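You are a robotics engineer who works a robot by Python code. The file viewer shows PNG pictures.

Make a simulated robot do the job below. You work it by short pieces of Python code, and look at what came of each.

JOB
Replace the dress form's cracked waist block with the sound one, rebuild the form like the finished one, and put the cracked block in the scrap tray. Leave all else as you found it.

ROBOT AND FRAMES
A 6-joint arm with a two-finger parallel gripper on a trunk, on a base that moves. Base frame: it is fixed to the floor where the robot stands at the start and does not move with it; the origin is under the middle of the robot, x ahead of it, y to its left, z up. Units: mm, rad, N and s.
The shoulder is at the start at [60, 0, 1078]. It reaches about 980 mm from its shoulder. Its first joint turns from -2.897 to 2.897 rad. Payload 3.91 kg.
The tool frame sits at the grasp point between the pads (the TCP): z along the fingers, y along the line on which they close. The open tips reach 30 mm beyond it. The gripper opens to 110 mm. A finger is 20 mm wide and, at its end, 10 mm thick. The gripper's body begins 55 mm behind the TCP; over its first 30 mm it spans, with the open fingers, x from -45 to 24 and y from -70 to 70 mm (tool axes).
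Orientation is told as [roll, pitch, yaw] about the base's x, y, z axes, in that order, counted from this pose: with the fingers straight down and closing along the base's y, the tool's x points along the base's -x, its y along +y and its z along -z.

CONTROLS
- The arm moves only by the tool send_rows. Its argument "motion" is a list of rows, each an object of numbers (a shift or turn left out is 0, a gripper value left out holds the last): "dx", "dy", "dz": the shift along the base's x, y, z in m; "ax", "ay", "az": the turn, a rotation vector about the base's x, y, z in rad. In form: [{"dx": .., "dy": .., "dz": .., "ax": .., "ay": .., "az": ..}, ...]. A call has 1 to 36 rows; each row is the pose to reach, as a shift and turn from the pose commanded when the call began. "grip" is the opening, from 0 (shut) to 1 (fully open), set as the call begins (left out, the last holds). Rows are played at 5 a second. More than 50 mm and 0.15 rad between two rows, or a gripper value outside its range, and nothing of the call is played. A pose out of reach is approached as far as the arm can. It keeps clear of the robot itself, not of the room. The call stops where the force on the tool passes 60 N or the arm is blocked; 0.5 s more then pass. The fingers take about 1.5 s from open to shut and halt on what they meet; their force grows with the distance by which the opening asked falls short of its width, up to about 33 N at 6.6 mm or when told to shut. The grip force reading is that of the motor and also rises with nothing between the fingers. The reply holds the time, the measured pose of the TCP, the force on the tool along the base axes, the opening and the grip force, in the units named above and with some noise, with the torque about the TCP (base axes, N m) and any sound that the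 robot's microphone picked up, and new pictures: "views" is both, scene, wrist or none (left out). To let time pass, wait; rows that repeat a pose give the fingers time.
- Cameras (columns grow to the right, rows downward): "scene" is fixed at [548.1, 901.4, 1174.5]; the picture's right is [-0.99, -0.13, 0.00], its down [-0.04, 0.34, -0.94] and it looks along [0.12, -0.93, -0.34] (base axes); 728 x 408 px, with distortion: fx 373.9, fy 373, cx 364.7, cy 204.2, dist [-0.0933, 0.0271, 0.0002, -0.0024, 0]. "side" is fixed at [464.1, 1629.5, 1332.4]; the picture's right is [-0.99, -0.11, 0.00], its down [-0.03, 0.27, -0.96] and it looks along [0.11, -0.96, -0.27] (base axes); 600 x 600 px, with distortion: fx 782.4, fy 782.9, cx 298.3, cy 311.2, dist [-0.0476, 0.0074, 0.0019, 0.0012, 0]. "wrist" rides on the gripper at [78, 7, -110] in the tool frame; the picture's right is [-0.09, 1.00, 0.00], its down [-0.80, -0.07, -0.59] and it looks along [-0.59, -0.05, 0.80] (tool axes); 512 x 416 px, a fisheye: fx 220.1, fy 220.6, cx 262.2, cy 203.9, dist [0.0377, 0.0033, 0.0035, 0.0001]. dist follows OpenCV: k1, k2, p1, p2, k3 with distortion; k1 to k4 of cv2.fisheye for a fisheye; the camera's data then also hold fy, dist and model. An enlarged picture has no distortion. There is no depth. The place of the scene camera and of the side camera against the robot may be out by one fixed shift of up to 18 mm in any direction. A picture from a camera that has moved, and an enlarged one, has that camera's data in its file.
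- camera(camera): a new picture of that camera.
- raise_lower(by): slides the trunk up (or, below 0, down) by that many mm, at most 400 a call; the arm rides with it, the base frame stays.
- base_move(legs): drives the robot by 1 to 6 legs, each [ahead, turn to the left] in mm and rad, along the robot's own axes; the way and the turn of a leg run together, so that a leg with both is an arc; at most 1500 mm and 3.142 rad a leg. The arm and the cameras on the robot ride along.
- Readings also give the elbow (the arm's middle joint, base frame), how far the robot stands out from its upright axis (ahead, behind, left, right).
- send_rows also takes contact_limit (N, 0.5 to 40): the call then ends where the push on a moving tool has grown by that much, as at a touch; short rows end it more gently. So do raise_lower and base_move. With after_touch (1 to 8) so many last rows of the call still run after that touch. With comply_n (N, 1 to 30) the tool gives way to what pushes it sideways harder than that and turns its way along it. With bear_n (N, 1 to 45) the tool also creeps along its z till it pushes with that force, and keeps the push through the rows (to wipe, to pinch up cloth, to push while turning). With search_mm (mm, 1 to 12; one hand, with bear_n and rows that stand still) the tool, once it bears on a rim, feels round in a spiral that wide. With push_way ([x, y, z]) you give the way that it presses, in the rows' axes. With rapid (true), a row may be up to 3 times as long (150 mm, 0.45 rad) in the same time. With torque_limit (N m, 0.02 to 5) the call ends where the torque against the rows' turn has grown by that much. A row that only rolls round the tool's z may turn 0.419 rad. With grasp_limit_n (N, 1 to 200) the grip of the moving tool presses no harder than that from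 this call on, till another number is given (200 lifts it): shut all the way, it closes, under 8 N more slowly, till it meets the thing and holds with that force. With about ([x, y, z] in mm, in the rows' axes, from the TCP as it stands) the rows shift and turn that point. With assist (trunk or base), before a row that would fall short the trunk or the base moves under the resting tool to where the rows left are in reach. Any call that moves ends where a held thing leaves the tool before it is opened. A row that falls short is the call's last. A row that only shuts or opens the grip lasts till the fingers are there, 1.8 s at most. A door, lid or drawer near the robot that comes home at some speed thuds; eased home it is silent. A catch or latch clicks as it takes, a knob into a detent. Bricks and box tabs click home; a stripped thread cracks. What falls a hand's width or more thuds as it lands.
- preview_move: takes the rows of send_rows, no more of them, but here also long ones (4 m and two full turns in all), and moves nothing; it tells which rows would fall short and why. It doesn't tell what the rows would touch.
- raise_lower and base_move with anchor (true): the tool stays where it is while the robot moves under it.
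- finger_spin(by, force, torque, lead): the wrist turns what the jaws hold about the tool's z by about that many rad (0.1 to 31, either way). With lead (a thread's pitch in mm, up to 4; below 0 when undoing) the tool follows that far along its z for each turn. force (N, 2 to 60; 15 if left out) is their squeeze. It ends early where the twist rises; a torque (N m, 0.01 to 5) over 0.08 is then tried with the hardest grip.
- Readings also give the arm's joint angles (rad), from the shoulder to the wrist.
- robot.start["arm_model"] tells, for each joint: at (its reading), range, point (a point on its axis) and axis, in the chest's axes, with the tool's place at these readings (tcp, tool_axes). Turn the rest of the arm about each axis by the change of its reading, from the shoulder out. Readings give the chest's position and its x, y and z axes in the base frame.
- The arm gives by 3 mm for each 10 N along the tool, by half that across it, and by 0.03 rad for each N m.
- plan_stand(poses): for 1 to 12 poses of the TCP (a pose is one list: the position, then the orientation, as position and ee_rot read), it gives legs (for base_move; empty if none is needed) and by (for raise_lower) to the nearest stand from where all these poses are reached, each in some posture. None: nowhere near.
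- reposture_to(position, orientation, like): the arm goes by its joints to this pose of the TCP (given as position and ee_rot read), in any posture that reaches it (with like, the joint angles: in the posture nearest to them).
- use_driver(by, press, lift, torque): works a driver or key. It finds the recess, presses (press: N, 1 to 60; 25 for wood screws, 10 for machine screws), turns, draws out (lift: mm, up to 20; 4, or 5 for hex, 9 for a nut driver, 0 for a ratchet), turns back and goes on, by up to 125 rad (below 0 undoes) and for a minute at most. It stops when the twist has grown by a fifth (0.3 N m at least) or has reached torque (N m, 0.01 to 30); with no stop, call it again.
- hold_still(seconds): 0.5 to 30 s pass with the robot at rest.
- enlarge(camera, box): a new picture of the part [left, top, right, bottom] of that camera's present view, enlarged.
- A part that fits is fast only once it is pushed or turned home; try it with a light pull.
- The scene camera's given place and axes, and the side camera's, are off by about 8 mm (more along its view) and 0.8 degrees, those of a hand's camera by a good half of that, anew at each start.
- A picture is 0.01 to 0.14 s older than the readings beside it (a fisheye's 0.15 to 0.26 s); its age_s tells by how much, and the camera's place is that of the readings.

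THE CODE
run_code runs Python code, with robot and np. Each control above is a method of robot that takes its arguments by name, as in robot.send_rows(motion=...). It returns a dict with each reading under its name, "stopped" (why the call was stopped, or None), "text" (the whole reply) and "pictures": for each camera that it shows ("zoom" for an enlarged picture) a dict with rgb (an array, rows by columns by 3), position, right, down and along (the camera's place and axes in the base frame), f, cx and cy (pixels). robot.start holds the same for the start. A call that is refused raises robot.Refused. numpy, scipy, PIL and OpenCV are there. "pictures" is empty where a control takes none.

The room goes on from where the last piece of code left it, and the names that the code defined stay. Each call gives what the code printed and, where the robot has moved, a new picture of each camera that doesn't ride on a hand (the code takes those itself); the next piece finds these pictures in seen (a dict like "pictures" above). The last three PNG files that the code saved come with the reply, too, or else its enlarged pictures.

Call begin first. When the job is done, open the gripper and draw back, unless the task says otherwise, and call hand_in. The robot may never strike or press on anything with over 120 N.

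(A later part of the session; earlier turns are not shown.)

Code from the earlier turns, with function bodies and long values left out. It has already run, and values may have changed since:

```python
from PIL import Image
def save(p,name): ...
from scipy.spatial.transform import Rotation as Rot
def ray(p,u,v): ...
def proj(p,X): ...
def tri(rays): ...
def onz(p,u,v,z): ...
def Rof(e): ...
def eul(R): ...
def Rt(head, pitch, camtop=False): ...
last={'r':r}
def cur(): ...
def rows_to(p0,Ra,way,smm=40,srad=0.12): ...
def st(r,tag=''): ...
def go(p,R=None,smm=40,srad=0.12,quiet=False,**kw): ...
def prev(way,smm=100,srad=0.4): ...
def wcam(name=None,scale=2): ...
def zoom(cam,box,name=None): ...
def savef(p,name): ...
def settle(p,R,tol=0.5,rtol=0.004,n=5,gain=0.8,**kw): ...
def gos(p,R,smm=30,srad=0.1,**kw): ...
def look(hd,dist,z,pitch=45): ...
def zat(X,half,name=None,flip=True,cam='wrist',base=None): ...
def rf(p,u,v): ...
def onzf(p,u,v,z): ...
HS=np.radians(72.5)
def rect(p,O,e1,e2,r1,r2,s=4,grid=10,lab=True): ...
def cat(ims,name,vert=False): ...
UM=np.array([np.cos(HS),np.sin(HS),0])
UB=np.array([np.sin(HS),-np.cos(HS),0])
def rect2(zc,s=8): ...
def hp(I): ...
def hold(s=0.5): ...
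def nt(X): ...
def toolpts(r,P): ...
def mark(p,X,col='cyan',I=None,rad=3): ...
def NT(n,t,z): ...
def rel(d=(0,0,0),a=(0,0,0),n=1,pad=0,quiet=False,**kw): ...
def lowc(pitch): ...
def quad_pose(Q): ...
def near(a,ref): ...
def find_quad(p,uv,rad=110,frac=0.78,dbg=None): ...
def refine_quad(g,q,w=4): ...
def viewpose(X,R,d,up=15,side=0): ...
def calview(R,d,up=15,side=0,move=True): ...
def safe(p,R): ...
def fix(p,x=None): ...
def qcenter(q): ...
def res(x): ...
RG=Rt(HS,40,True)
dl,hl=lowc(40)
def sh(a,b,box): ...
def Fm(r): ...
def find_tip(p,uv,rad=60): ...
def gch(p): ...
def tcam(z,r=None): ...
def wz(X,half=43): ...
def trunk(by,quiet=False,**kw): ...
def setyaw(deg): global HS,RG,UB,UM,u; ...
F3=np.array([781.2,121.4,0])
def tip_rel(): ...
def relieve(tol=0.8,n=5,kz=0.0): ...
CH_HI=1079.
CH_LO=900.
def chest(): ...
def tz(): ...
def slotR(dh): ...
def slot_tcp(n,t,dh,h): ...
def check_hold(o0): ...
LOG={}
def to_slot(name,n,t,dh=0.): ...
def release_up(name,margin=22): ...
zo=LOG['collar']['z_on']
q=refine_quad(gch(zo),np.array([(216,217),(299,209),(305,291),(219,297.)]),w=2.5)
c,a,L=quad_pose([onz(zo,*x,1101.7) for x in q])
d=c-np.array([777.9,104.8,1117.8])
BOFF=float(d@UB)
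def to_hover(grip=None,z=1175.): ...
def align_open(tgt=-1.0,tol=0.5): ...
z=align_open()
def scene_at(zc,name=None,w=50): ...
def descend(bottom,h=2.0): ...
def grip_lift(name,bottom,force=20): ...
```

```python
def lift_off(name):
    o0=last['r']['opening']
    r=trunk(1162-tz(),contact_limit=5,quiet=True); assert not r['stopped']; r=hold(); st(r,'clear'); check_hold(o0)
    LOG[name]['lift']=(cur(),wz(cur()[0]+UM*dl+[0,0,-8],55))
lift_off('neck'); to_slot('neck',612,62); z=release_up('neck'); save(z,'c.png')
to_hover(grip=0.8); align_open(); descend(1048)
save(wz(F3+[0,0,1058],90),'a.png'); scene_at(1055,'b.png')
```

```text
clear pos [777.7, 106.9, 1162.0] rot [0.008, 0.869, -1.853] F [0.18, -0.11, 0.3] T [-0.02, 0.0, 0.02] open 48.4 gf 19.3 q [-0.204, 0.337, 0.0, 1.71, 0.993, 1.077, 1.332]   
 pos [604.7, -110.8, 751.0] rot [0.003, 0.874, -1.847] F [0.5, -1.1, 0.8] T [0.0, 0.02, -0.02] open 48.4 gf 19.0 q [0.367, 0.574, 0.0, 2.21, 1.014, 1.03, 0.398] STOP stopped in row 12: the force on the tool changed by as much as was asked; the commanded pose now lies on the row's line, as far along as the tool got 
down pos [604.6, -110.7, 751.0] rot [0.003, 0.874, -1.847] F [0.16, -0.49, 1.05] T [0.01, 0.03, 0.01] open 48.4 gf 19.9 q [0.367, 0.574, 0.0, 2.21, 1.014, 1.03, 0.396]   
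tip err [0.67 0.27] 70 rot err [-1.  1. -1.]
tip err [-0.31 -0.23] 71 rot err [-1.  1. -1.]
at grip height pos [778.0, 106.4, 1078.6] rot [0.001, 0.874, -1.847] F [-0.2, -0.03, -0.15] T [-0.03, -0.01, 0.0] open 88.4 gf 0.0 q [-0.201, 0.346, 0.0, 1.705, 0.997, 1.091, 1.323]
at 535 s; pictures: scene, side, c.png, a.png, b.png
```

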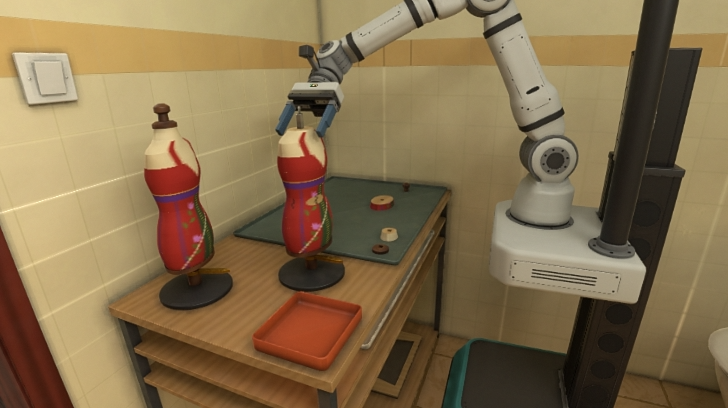

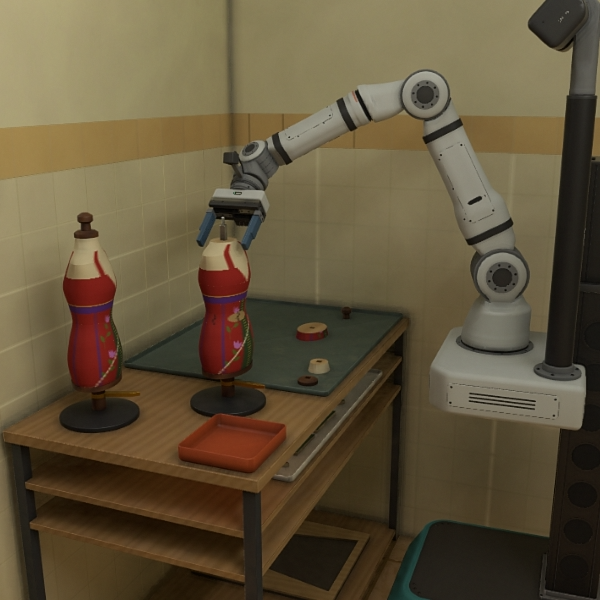

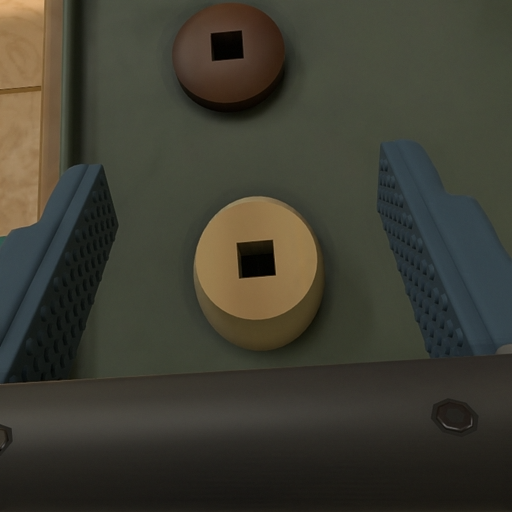

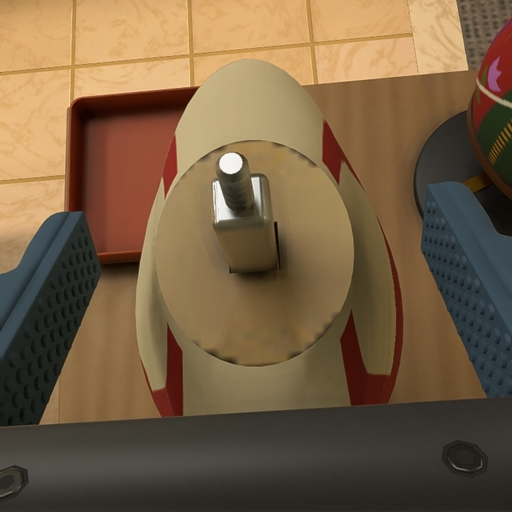

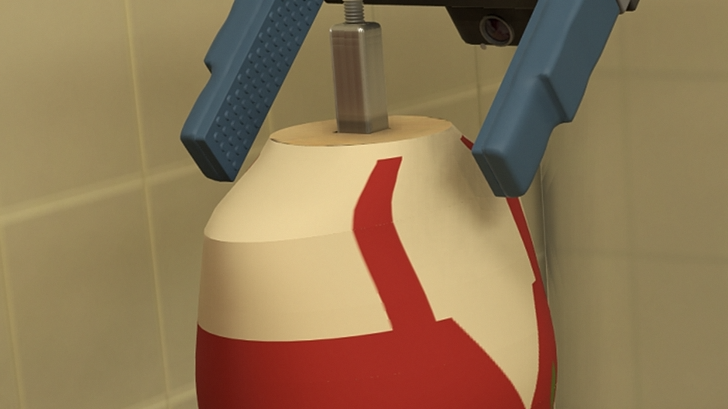

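```python
grip_lift('b1048',1048)
```

```text
relieved pos [778.8, 105.7, 1079.2] rot [-0.001, 0.875, -1.847] F [-0.25, 0.7, 0.92] T [-0.01, -0.01, -0.02] open 58.8 gf 19.7 q [-0.201, 0.346, 0.0, 1.705, 0.997, 1.093, 1.323]   
lifted 8 pos [777.3, 106.3, 1087.8] rot [-0.001, 0.875, -1.847] F [-0.45, -0.03, -0.87] T [-0.03, -0.02, 0.01] open 58.8 gf 19.7 q [-0.201, 0.346, 0.0, 1.703, 0.993, 1.093, 1.326]
at 540 s; pictures: scene, side, a.png, b.png
```

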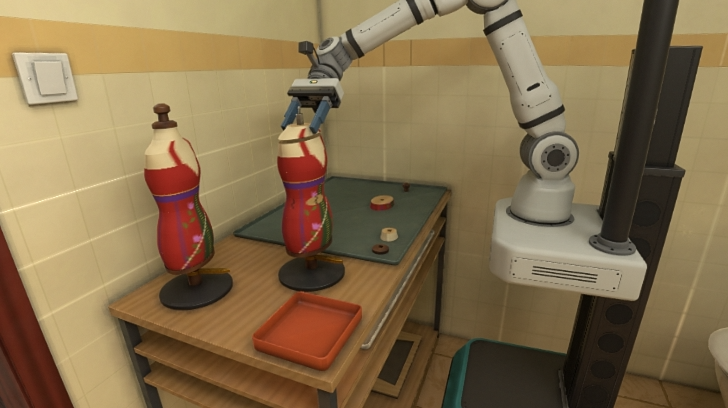

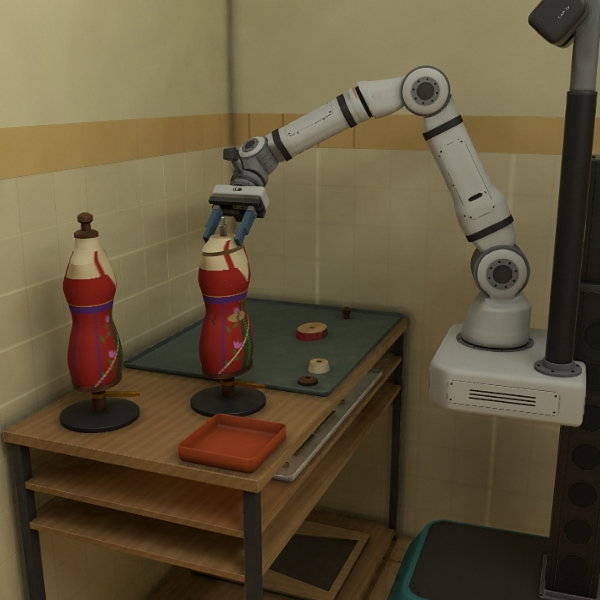

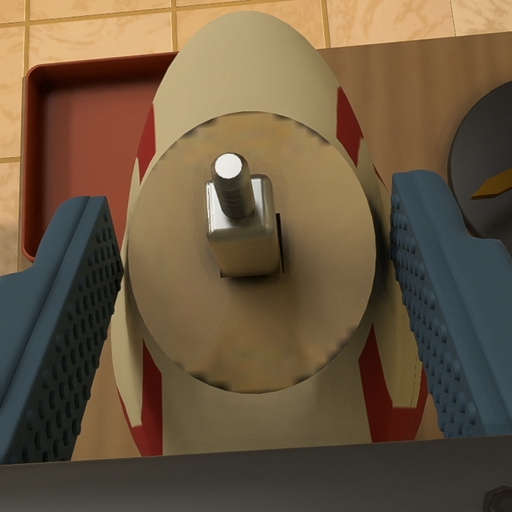

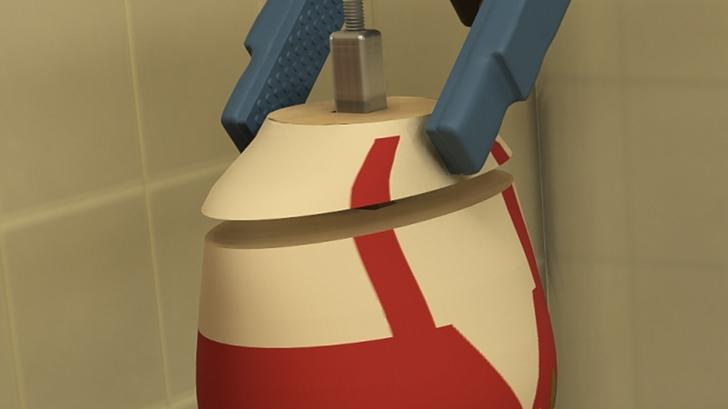

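```python
lift_off('b1048'); to_slot('b1048',612,-55); z=release_up('b1048'); save(z,'c.png')
to_hover(grip=0.95); align_open(); descend(1028)
save(wz(F3+[0,0,1038],100),'a.png'); scene_at(1035,'b.png')
```

```text
clear pos [778.6, 106.1, 1160.8] rot [0.0, 0.875, -1.847] F [0.06, -0.09, -0.38] T [-0.02, -0.01, 0.0] open 58.8 gf 19.2 q [-0.202, 0.346, 0.0, 1.705, 0.995, 1.091, 1.325]   
 pos [574.0, -223.3, 753.9] rot [0.005, 0.874, -1.844] F [0.5, -0.2, 0.7] T [0.04, 0.05, 0.0] open 58.7 gf 18.9 q [0.606, 0.635, 0.0, 2.044, 0.785, 1.166, 0.419] STOP stopped in row 13: the force on the tool changed by as much as was asked; the commanded pose now lies on the row's line, as far along as the tool got 
down pos [574.0, -223.3, 753.9] rot [0.005, 0.874, -1.844] F [0.46, 0.1, 0.65] T [0.01, 0.03, 0.01] open 58.7 gf 19.6 q [0.606, 0.635, 0.0, 2.044, 0.785, 1.166, 0.419]   
tip err [ 2.05 -0.39] 65 rot err [-5.  1.  3.]
tip err [-1.15 -0.29] 71 rot err [-5.  1.  3.]
tip err [-0.29 -0.31] 72 rot err [4. 3. 1.]
at grip height pos [779.6, 107.0, 1057.1] rot [0.006, 0.87, -1.845] F [0.01, 0.28, 0.22] T [-0.01, 0.0, 0.01] open 104.6 gf 0.0 q [-0.202, 0.344, 0.0, 1.705, 0.99, 1.087, 1.326]
at 582 s; pictures: scene, side, c.png, a.png, b.png
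```

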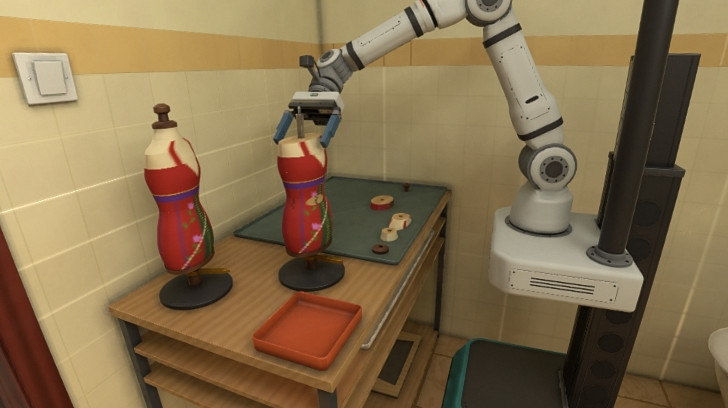

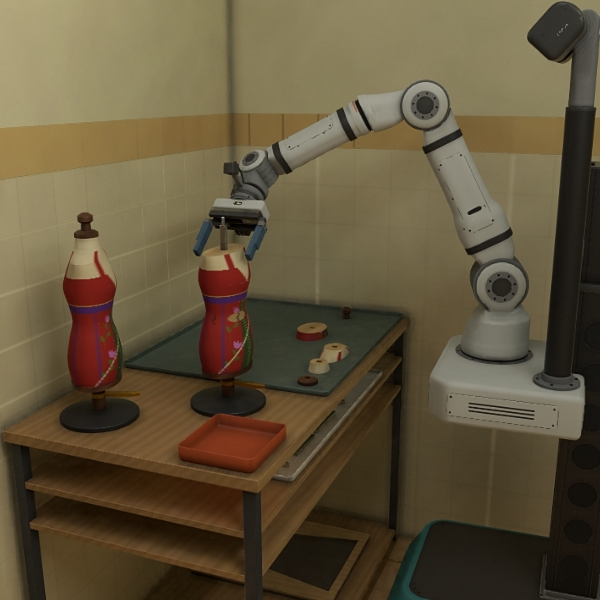

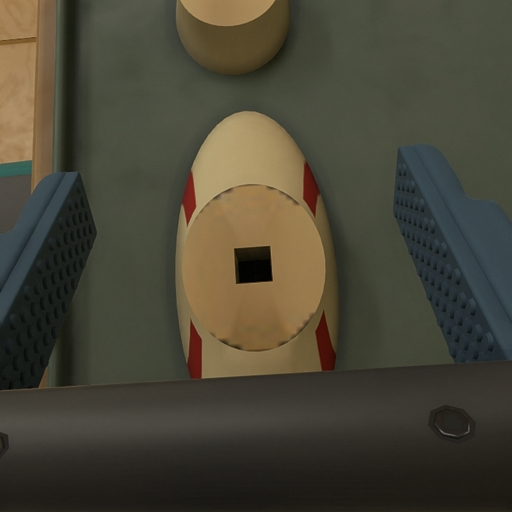

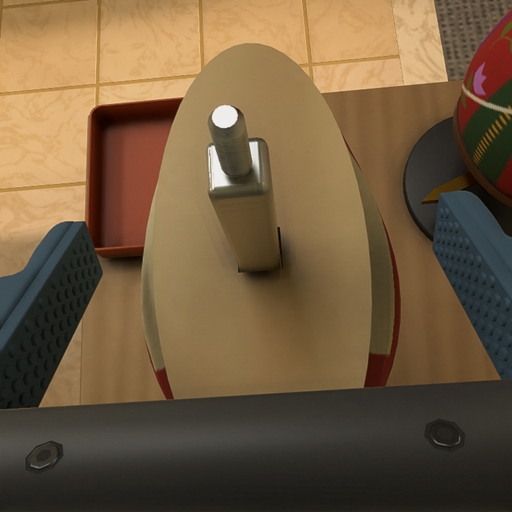

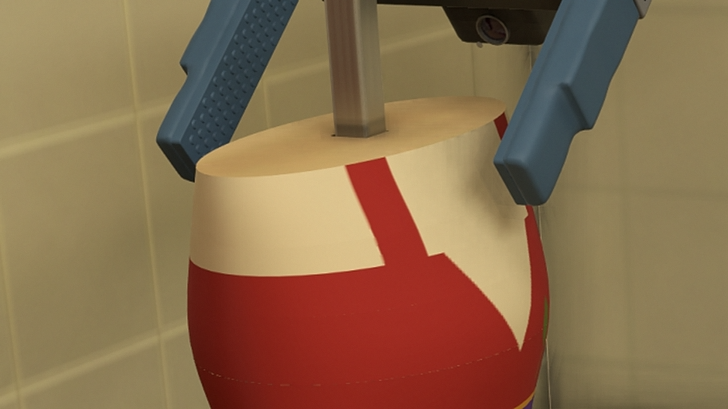

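```python
grip_lift('b1028',1028)
```

```text
relieved pos [778.3, 106.0, 1060.8] rot [0.005, 0.873, -1.846] F [-0.6, 0.07, 3.78] T [0.02, 0.01, -0.01] open 74.8 gf 17.1 q [-0.201, 0.344, 0.0, 1.705, 0.995, 1.091, 1.325]   
lifted 8 pos [777.3, 107.8, 1068.2] rot [0.003, 0.876, -1.842] F [0.18, 1.82, 3.91] T [0.18, 0.01, 0.0] open 67.9 gf 17.8 q [-0.201, 0.34, 0.0, 1.696, 0.991, 1.1, 1.333]
at 587 s; pictures: scene, side, a.png, b.png
```

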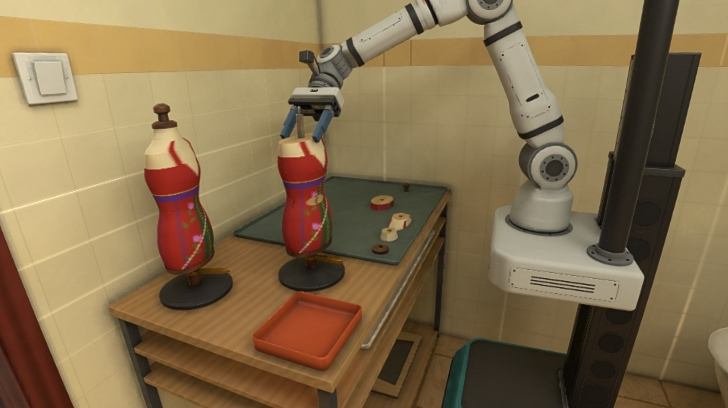

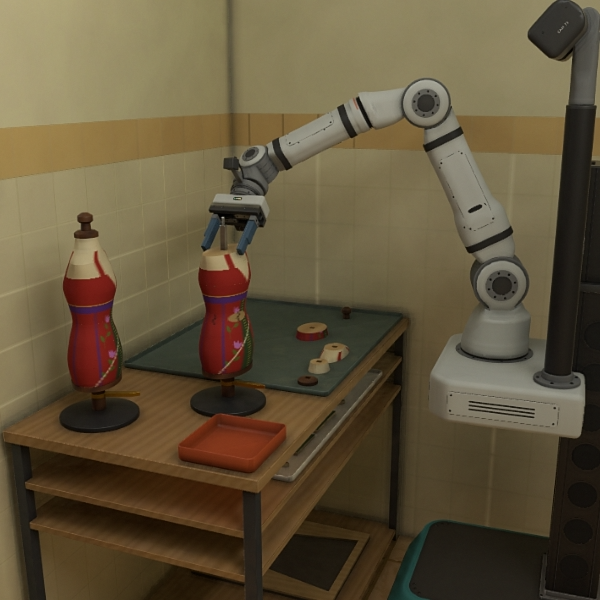

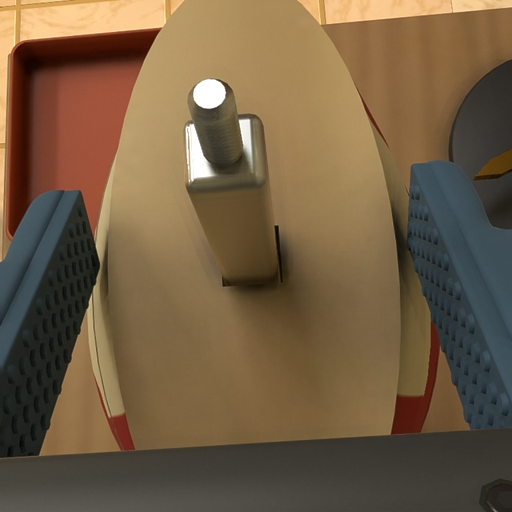

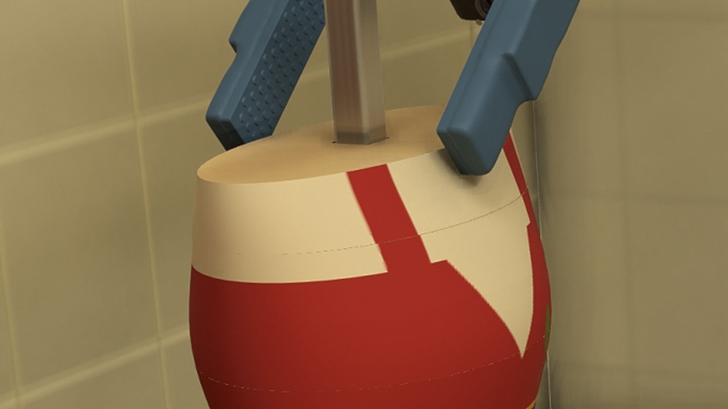

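```python
rel(n=1,pad=3,grip=1.0)
trunk(1175-tz())
def setpitch(p):
    global PIT,RG,dl,hl
    PIT=p; RG=Rt(HS,p,True); dl,hl=lowc(p)
def slotR(dh): return Rt(HS+dh,PIT,True)
setpitch(60); print(dl,hl)
go(F3-UM*(dl+2)-UB*BOFF+[0,0,1175],RG,smm=10,srad=0.06); rel(n=1,pad=1)
z=align_open(tgt=2.0); save(z,'c.png')
r=trunk(1055-tz(),contact_limit=3); hold()
save(wz(F3+[0,0,1040],110),'a.png'); zoom('scene',[220,70,380,190],'b.png')
```

```text
pos [779.3, 108.2, 1068.2] rot [0.005, 0.879, -1.84] F [-0.2, 0.03, 0.87] T [0.02, 0.0, 0.01] open 109.6 gf 0.0 q [-0.201, 0.339, 0.0, 1.698, 0.995, 1.1, 1.33]   
trunk 1071.9 pos [778.8, 106.4, 1174.2] rot [0.005, 0.879, -1.84] F [-0.3, 0.1, 0.7] T [0.01, -0.01, 0.01] open 109.6 gf 0.1 q [-0.201, 0.339, 0.0, 1.695, 0.993, 1.101, 1.333]   
6.339745962155618 30.980762113533157
 pos [779.0, 113.5, 1175.6] rot [0.0, 0.521, -1.854] F [-0.5, 0.2, -0.6] T [0.01, 0.04, 0.05] open 109.6 gf 0.0 q [-0.314, 0.346, 0.0, 1.548, 0.548, 1.11, 1.721]   
 pos [779.1, 113.3, 1175.6] rot [0.0, 0.524, -1.856] F [0.33, 0.06, 0.23] T [0.03, 0.0, 0.0] open 109.6 gf 0.0 q [-0.314, 0.346, 0.0, 1.548, 0.548, 1.11, 1.721]   
tip err [-3.22  4.64] 38 rot err [-0.  0.  8.]
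tip err [-0.85  0.89] 40 rot err [-0.  0. -1.]
tip err [-0.31 -0.09] 43 rot err [-0.  0. -1.]
trunk 953.5 pos [777.9, 119.7, 1055.0] rot [0.0, 0.524, -1.847] F [0.6, 0.0, 0.3] T [-0.03, -0.04, 0.0] open 109.6 gf 0.0 q [-0.326, 0.346, 0.0, 1.555, 0.55, 1.105, 1.719]
at 605 s; pictures: scene, side, c.png, a.png, b.png
```

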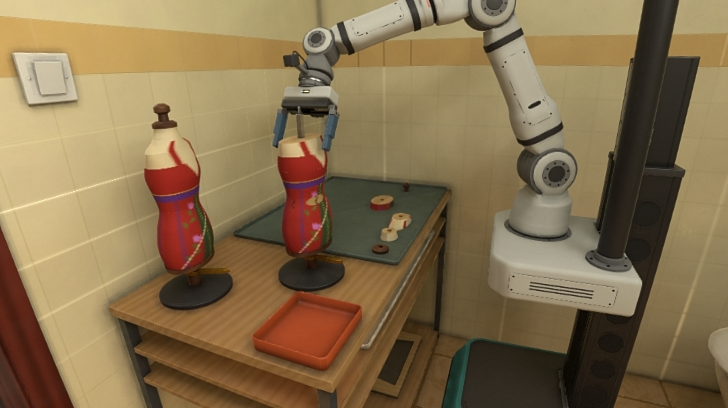

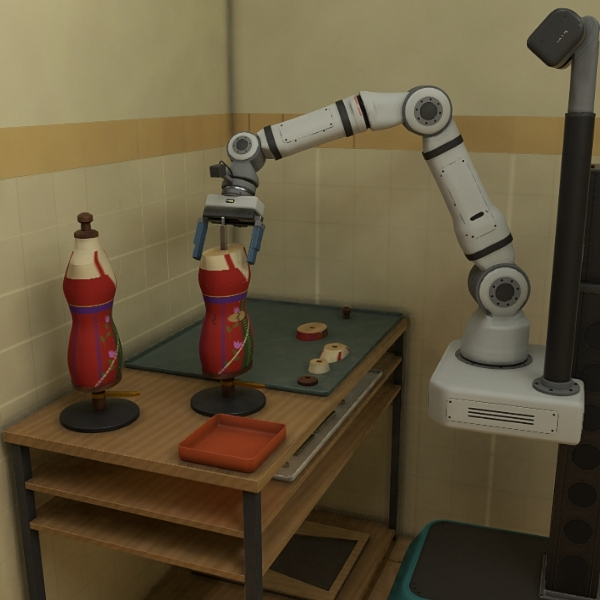

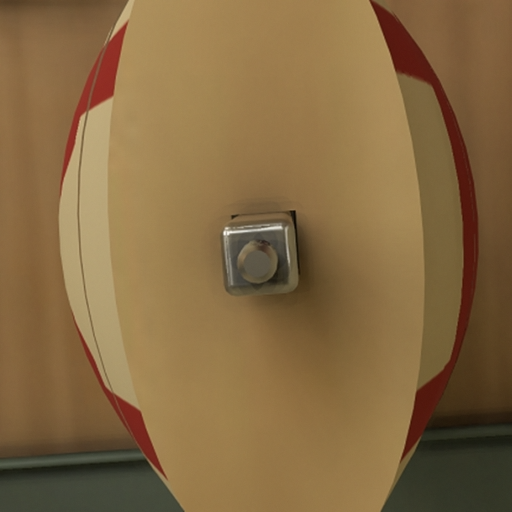

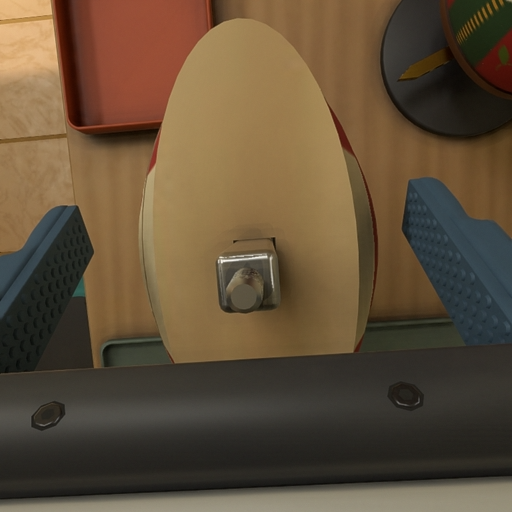

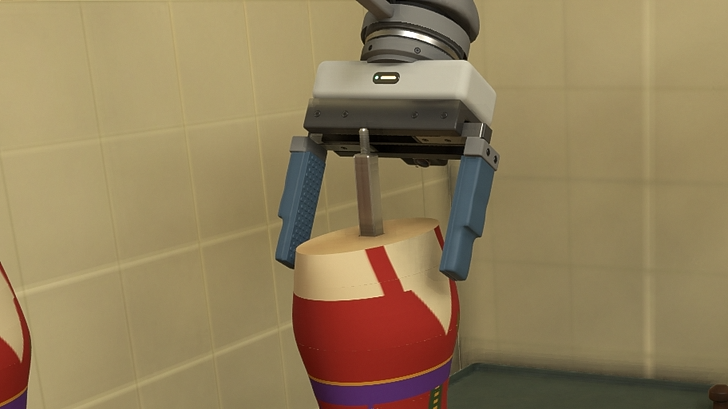

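```python
z=wz(F3+[0,0,1085],50)
I=mark(z,[F3+[0,0,1115],F3+[0,0,1048]+UM*6.4+UB*6.4,F3+[0,0,1048]+UM*6.4-UB*6.4]); I.resize((1024,1024),Image.LANCZOS).save('a.png')
d=F3-cur()[0]; print(d@UB-BOFF,d@UM-dl)
```

```text
3.7722379005109037 -3.855512157975409
at 605 s; pictures: a.png
```

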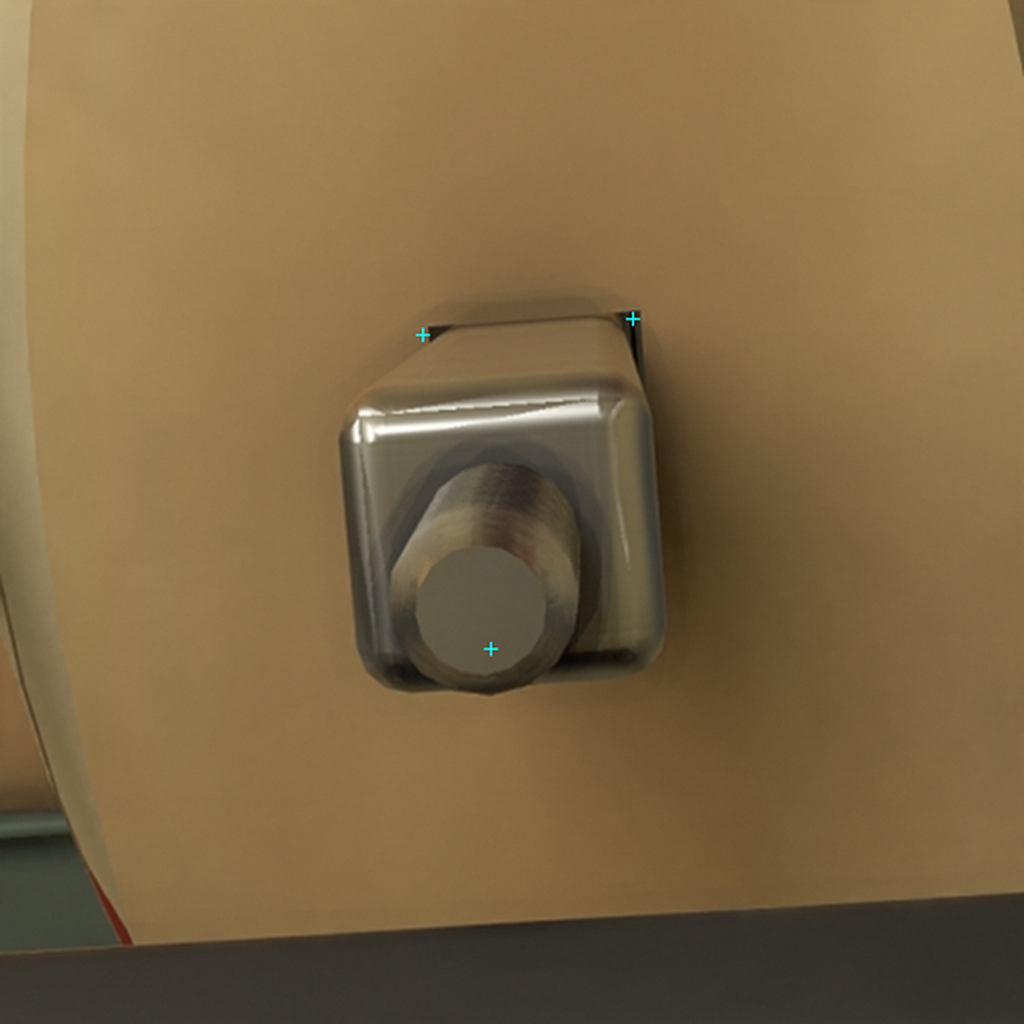

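```python
P=onz(z,240.5,305.5,1115); Ph=(onz(z,214,163.5,1048)+onz(z,321,155,1048))/2-UM*6.4
for X in (P,Ph):
    d=X-cur()[0]; print(d@UB-BOFF,d@UM-dl)
d=Ph-cur()[0]; rel(UB*(d@UB-BOFF-0.3)+UM*(d@UM-dl-2),n=4,pad=2)
r=trunk(1035-tz(),contact_limit=2.5); hold()
save(wz(F3+[0,0,1020],110),'a.png'); zoom('scene',[220,80,380,200],'b.png')
```

```text
3.587498356767112 -2.639089639308674
4.1938752517908044 -3.341345094174842
 pos [779.9, 113.5, 1056.2] rot [0.0, 0.524, -1.847] F [0.1, 0.17, 0.08] T [0.0, 0.03, -0.01] open 109.6 gf 0.0 q [-0.312, 0.347, 0.0, 1.552, 0.55, 1.11, 1.709]   
trunk 932.5 pos [779.9, 113.3, 1034.2] rot [0.0, 0.524, -1.847] F [-0.7, 0.5, -0.4] T [0.0, 0.02, -0.02] open 109.6 gf 0.0 q [-0.312, 0.349, 0.0, 1.55, 0.55, 1.112, 1.709]
at 609 s; pictures: scene, side, a.png, b.png
```

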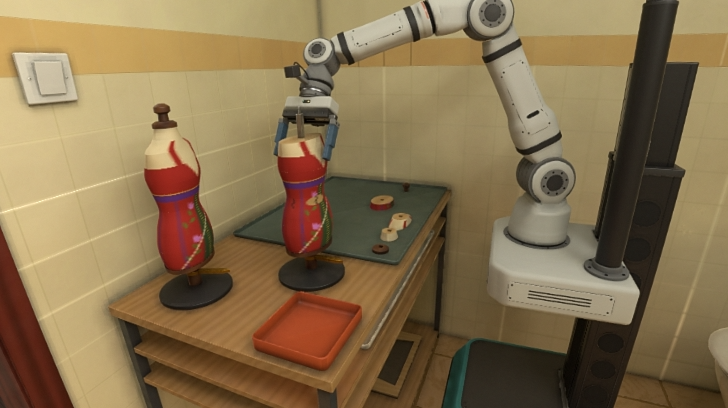

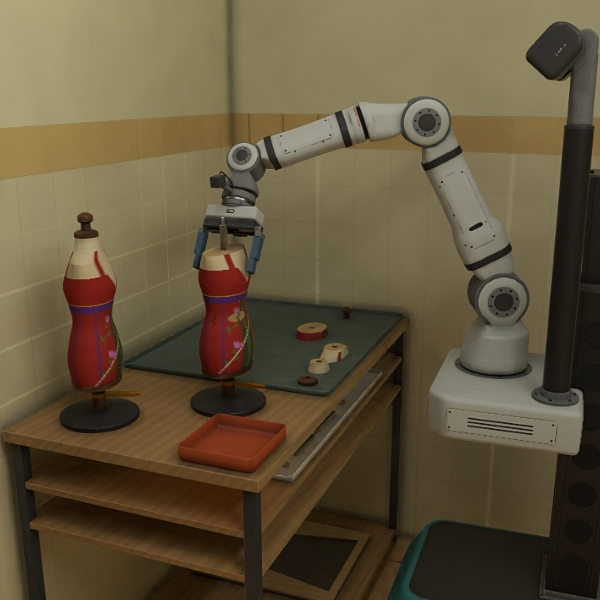

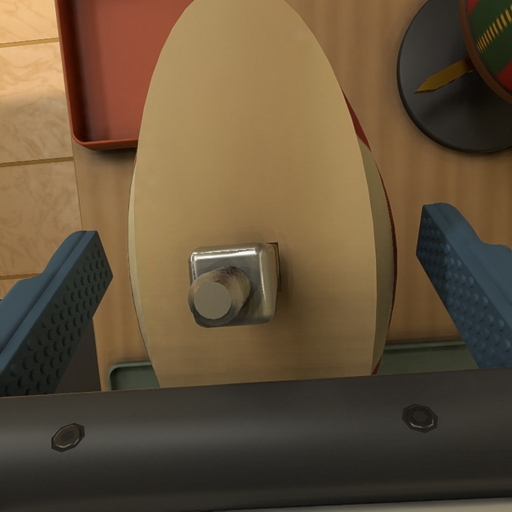

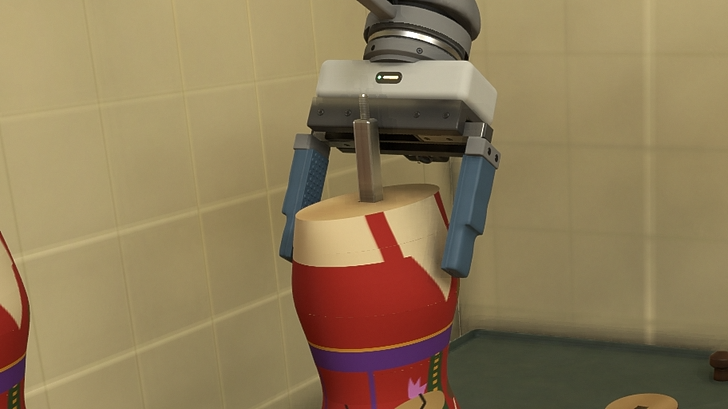

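```python
descend(988,h=2.0)
save(wz(F3+[0,0,1010],110),'a.png'); scene_at(1005,'b.png'); zoom('side',[185,240,275,310],'c.png')
```

```text
at grip height pos [780.4, 113.3, 1021.5] rot [0.0, 0.524, -1.847] F [-0.33, -0.13, -0.21] T [-0.02, -0.02, 0.01] open 109.6 gf 0.0 q [-0.312, 0.349, 0.0, 1.555, 0.552, 1.108, 1.707]
at 611 s; pictures: scene, side, a.png, b.png, c.png
```

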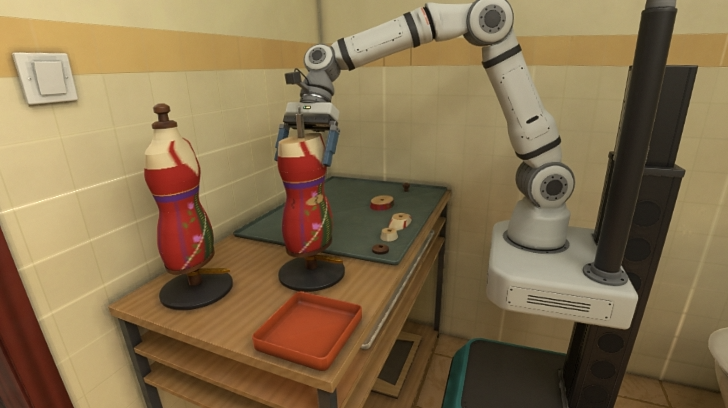

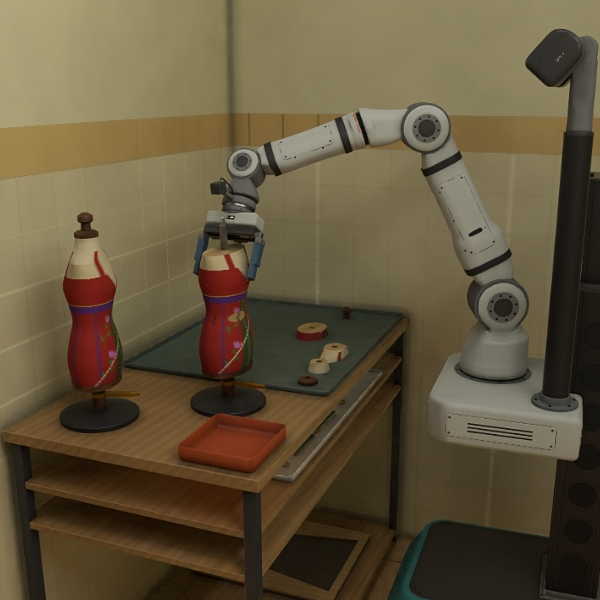

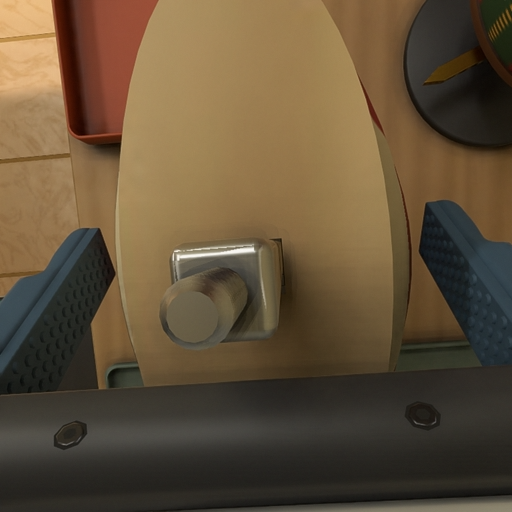

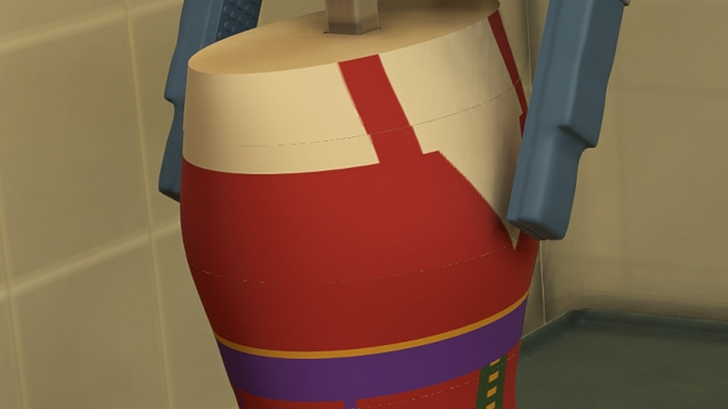

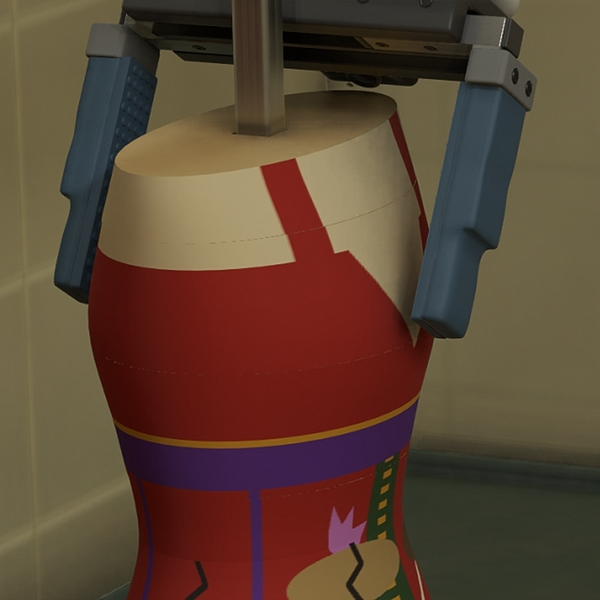

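```python
rel([0,0,0.5],n=1,pad=1,quiet=True)
grip_lift('b988',988,force=25); zoom('side',[185,240,275,310],'c.png')
```

```text
relieved pos [780.2, 113.3, 1021.4] rot [-0.001, 0.524, -1.847] F [0.08, -0.03, 0.81] T [0.0, -0.01, 0.01] open 98.3 gf 22.5 q [-0.312, 0.349, 0.0, 1.552, 0.552, 1.11, 1.707]   
lifted 8 pos [780.0, 113.8, 1029.4] rot [-0.003, 0.521, -1.848] F [-0.38, -0.14, -2.01] T [0.0, 0.03, -0.02] open 98.3 gf 22.6 q [-0.312, 0.349, 0.0, 1.55, 0.55, 1.114, 1.71]
at 616 s; pictures: scene, side, a.png, b.png, c.png
```

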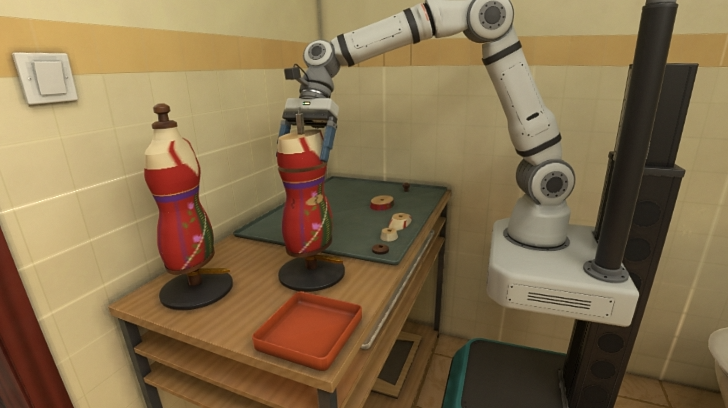

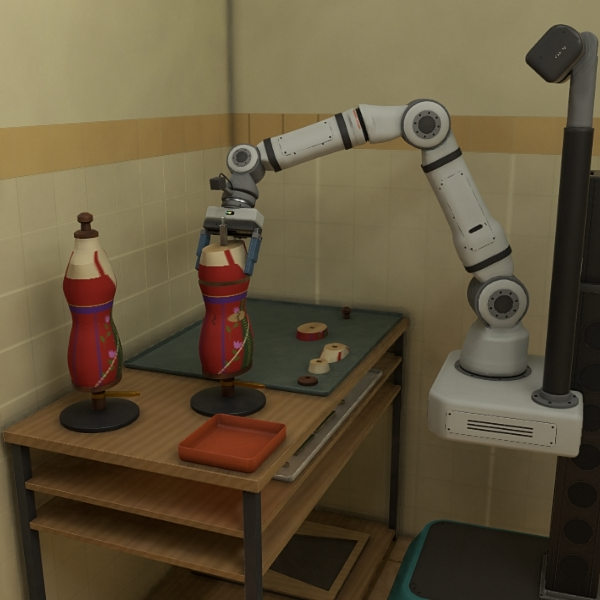

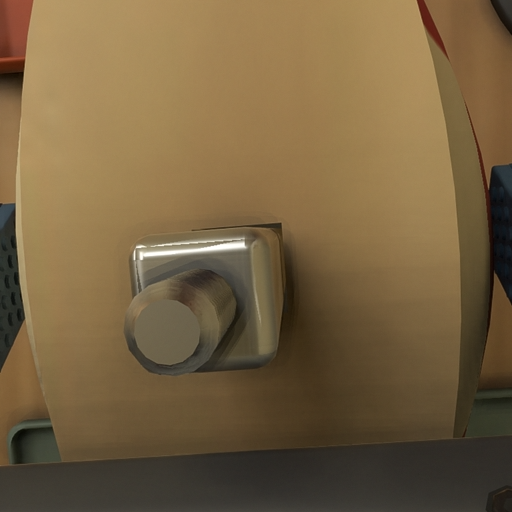

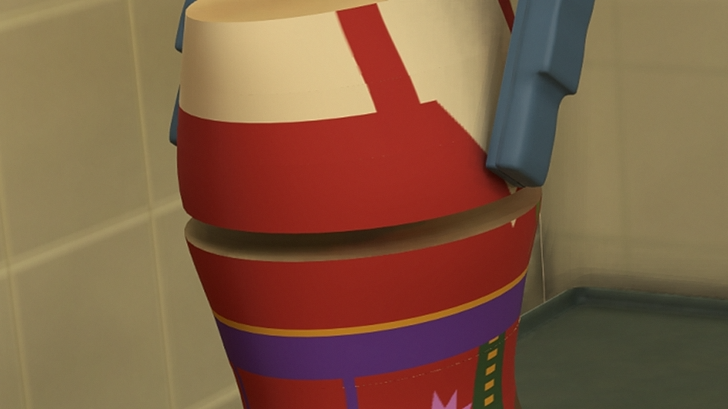

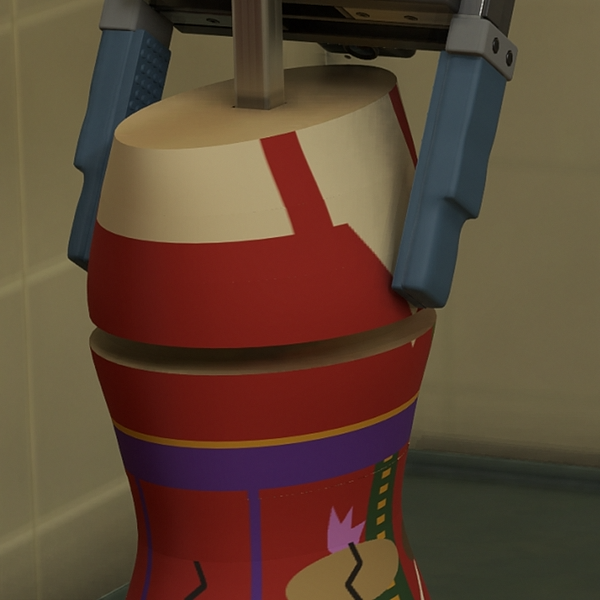

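```python
r=trunk(1105+33-tz(),contact_limit=5); r=hold(1); st(r)
s1=zoom('side',[180,160,270,250]); w1=wz(cur()[0]+UM*(dl+2)+[0,0,25],55)
assert last['r']['opening']>97
lift_off('b988'); hold(1.5)
s2=zoom('side',[180,150,270,240]); w2=wz(cur()[0]+UM*(dl+2)+[0,0,25],55)
cat([Image.fromarray(s['rgb']) for s in (s1,s2)],'a.png'); cat([Image.fromarray(s['rgb']) for s in (w1,w2)],'b.png')
```

```text
trunk 1037.2 pos [779.8, 112.6, 1137.9] rot [-0.003, 0.521, -1.848] F [-0.1, -0.8, -3.3] T [-0.04, -0.02, 0.02] open 98.3 gf 22.6 q [-0.312, 0.349, 0.0, 1.552, 0.55, 1.114, 1.709]   
 pos [779.9, 112.7, 1138.3] rot [-0.003, 0.521, -1.848] F [0.01, -0.24, -2.63] T [0.02, 0.01, -0.02] open 98.3 gf 22.2 q [-0.312, 0.347, 0.0, 1.55, 0.55, 1.114, 1.709]   
clear pos [780.5, 113.2, 1161.3] rot [-0.003, 0.521, -1.848] F [-0.26, 0.05, -2.76] T [-0.01, -0.02, 0.04] open 98.3 gf 22.9 q [-0.314, 0.347, 0.0, 1.548, 0.548, 1.115, 1.712]
at 629 s; pictures: scene, side, a.png, b.png
```

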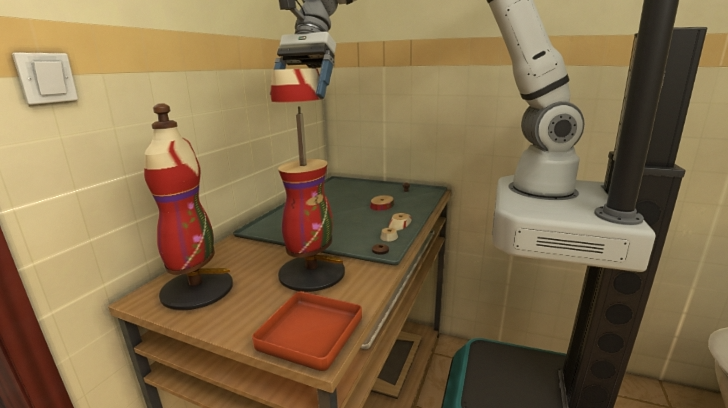

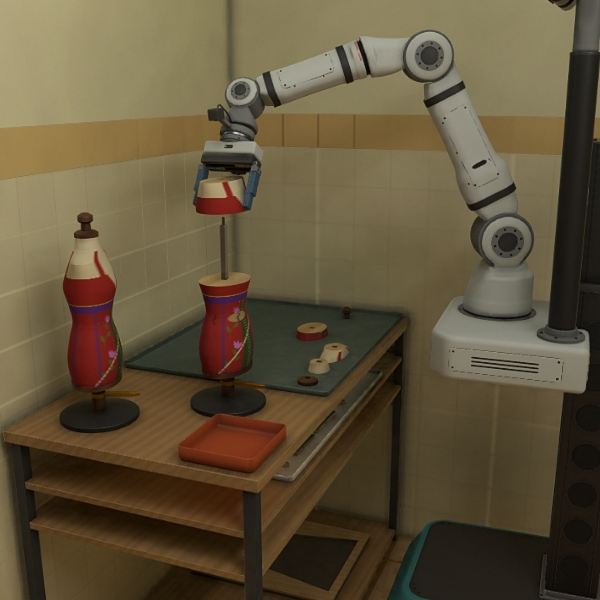

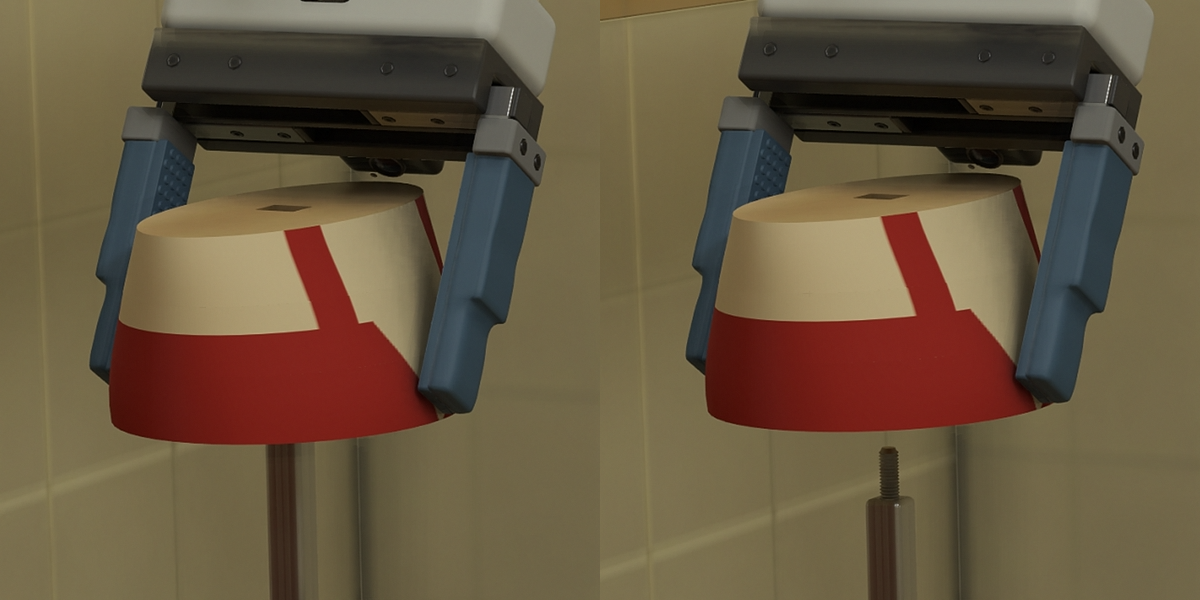

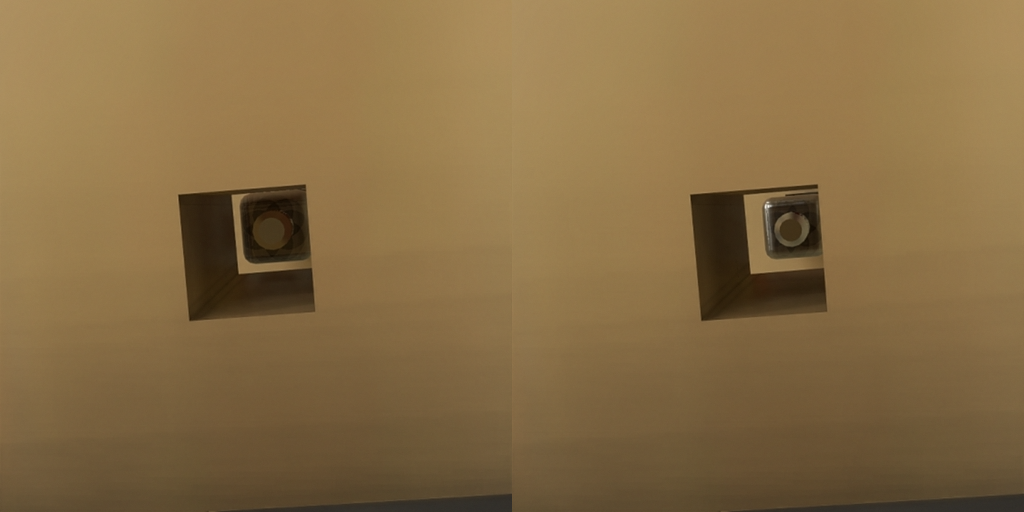

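```python
REF988=(w1,w2)
def smooth(p1,R1=None,vmax=14,srad=0.06,**kw):
    p0,Ra=cur(); p1=np.array(p1,float); R1=Ra if R1 is None else R1
    rv=Rot.from_matrix(R1@Ra.T).as_rotvec()
    n=int(np.clip(np.ceil(1.5*max(np.linalg.norm(p1-p0)/vmax,np.linalg.norm(rv)/srad)),3,35)); rows=[]
    for i in range(1,n+1):
        s=i/n; s=s*s*(3-2*s); d=(p1-p0)*s/1000; a=rv*s
        rows.append(dict(dx=float(d[0]),dy=float(d[1]),dz=float(d[2]),ax=float(a[0]),ay=float(a[1]),az=float(a[2])))
    r=robot.send_rows(motion=rows+[rows[-1]],**kw); last['r']=r
    if r['stopped']: st(r)
    assert not r['stopped']; return r
def to_slot(name,n,t,dh=0.):
    o0=last['r']['opening']
    smooth(NT(720,40,tz()),RG); check_hold(o0)
    r=trunk(CH_LO-chest(),quiet=True,contact_limit=8); assert not r['stopped']
    smooth(slot_tcp(n,t,dh,90),slotR(dh)); check_hold(o0)
    smooth(slot_tcp(n,t,dh,14),slotR(dh),vmax=10); check_hold(o0)
    r=hold(); F0=Fm(r)[2]
    r=rel([0,0,-20],n=16,contact_limit=2.0-min(F0,0)*0.6,quiet=True); r=hold(); st(r,'down'); assert Fm(r)[2]>-1.0
    LOG.setdefault(name,{}).update(slot=(n,t,dh),down=cur(),open=o0,pitch=PIT)
to_slot('b988',760,105)
zoom('scene',[300,180,420,262],'b.png'); save(wz(cur()[0]+UM*(dl+2)+[0,0,25],55),'a.png')
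```

```text
pos [758.4, -95.0, 755.4] rot [0.0, 0.524, -1.852] F [-1.1, -1.1, -1.8] T [-0.04, 0.03, 0.02] open 98.3 gf 23.2 q [0.079, 0.658, 0.0, 1.799, 0.73, 0.848, 1.0] STOP stopped in row 12: the force on the tool changed by as much as was asked; the commanded pose now lies on the row's line, as far along as the tool got 
down pos [758.5, -94.9, 755.4] rot [0.0, 0.525, -1.853] F [-0.29, 0.36, -2.29] T [0.04, 0.03, -0.02] open 98.3 gf 23.5 q [0.079, 0.658, 0.0, 1.799, 0.731, 0.848, 1.0]   
Traceback (most recent call last):
  File "code69", line 21, in <module>
    to_slot('b988',760,105)
    ~~~~~~~^^^^^^^^^^^^^^^^
  File "code69", line 19, in to_slot
    r=rel([0,0,-20],n=16,contact_limit=2.0-min(F0,0)*0.6,quiet=True); r=hold(); st(r,'down'); assert Fm(r)[2]>-1.0
                                                                                                     ^^^^^^^^^^^^^
AssertionError
at 656 s; pictures: scene, side
```

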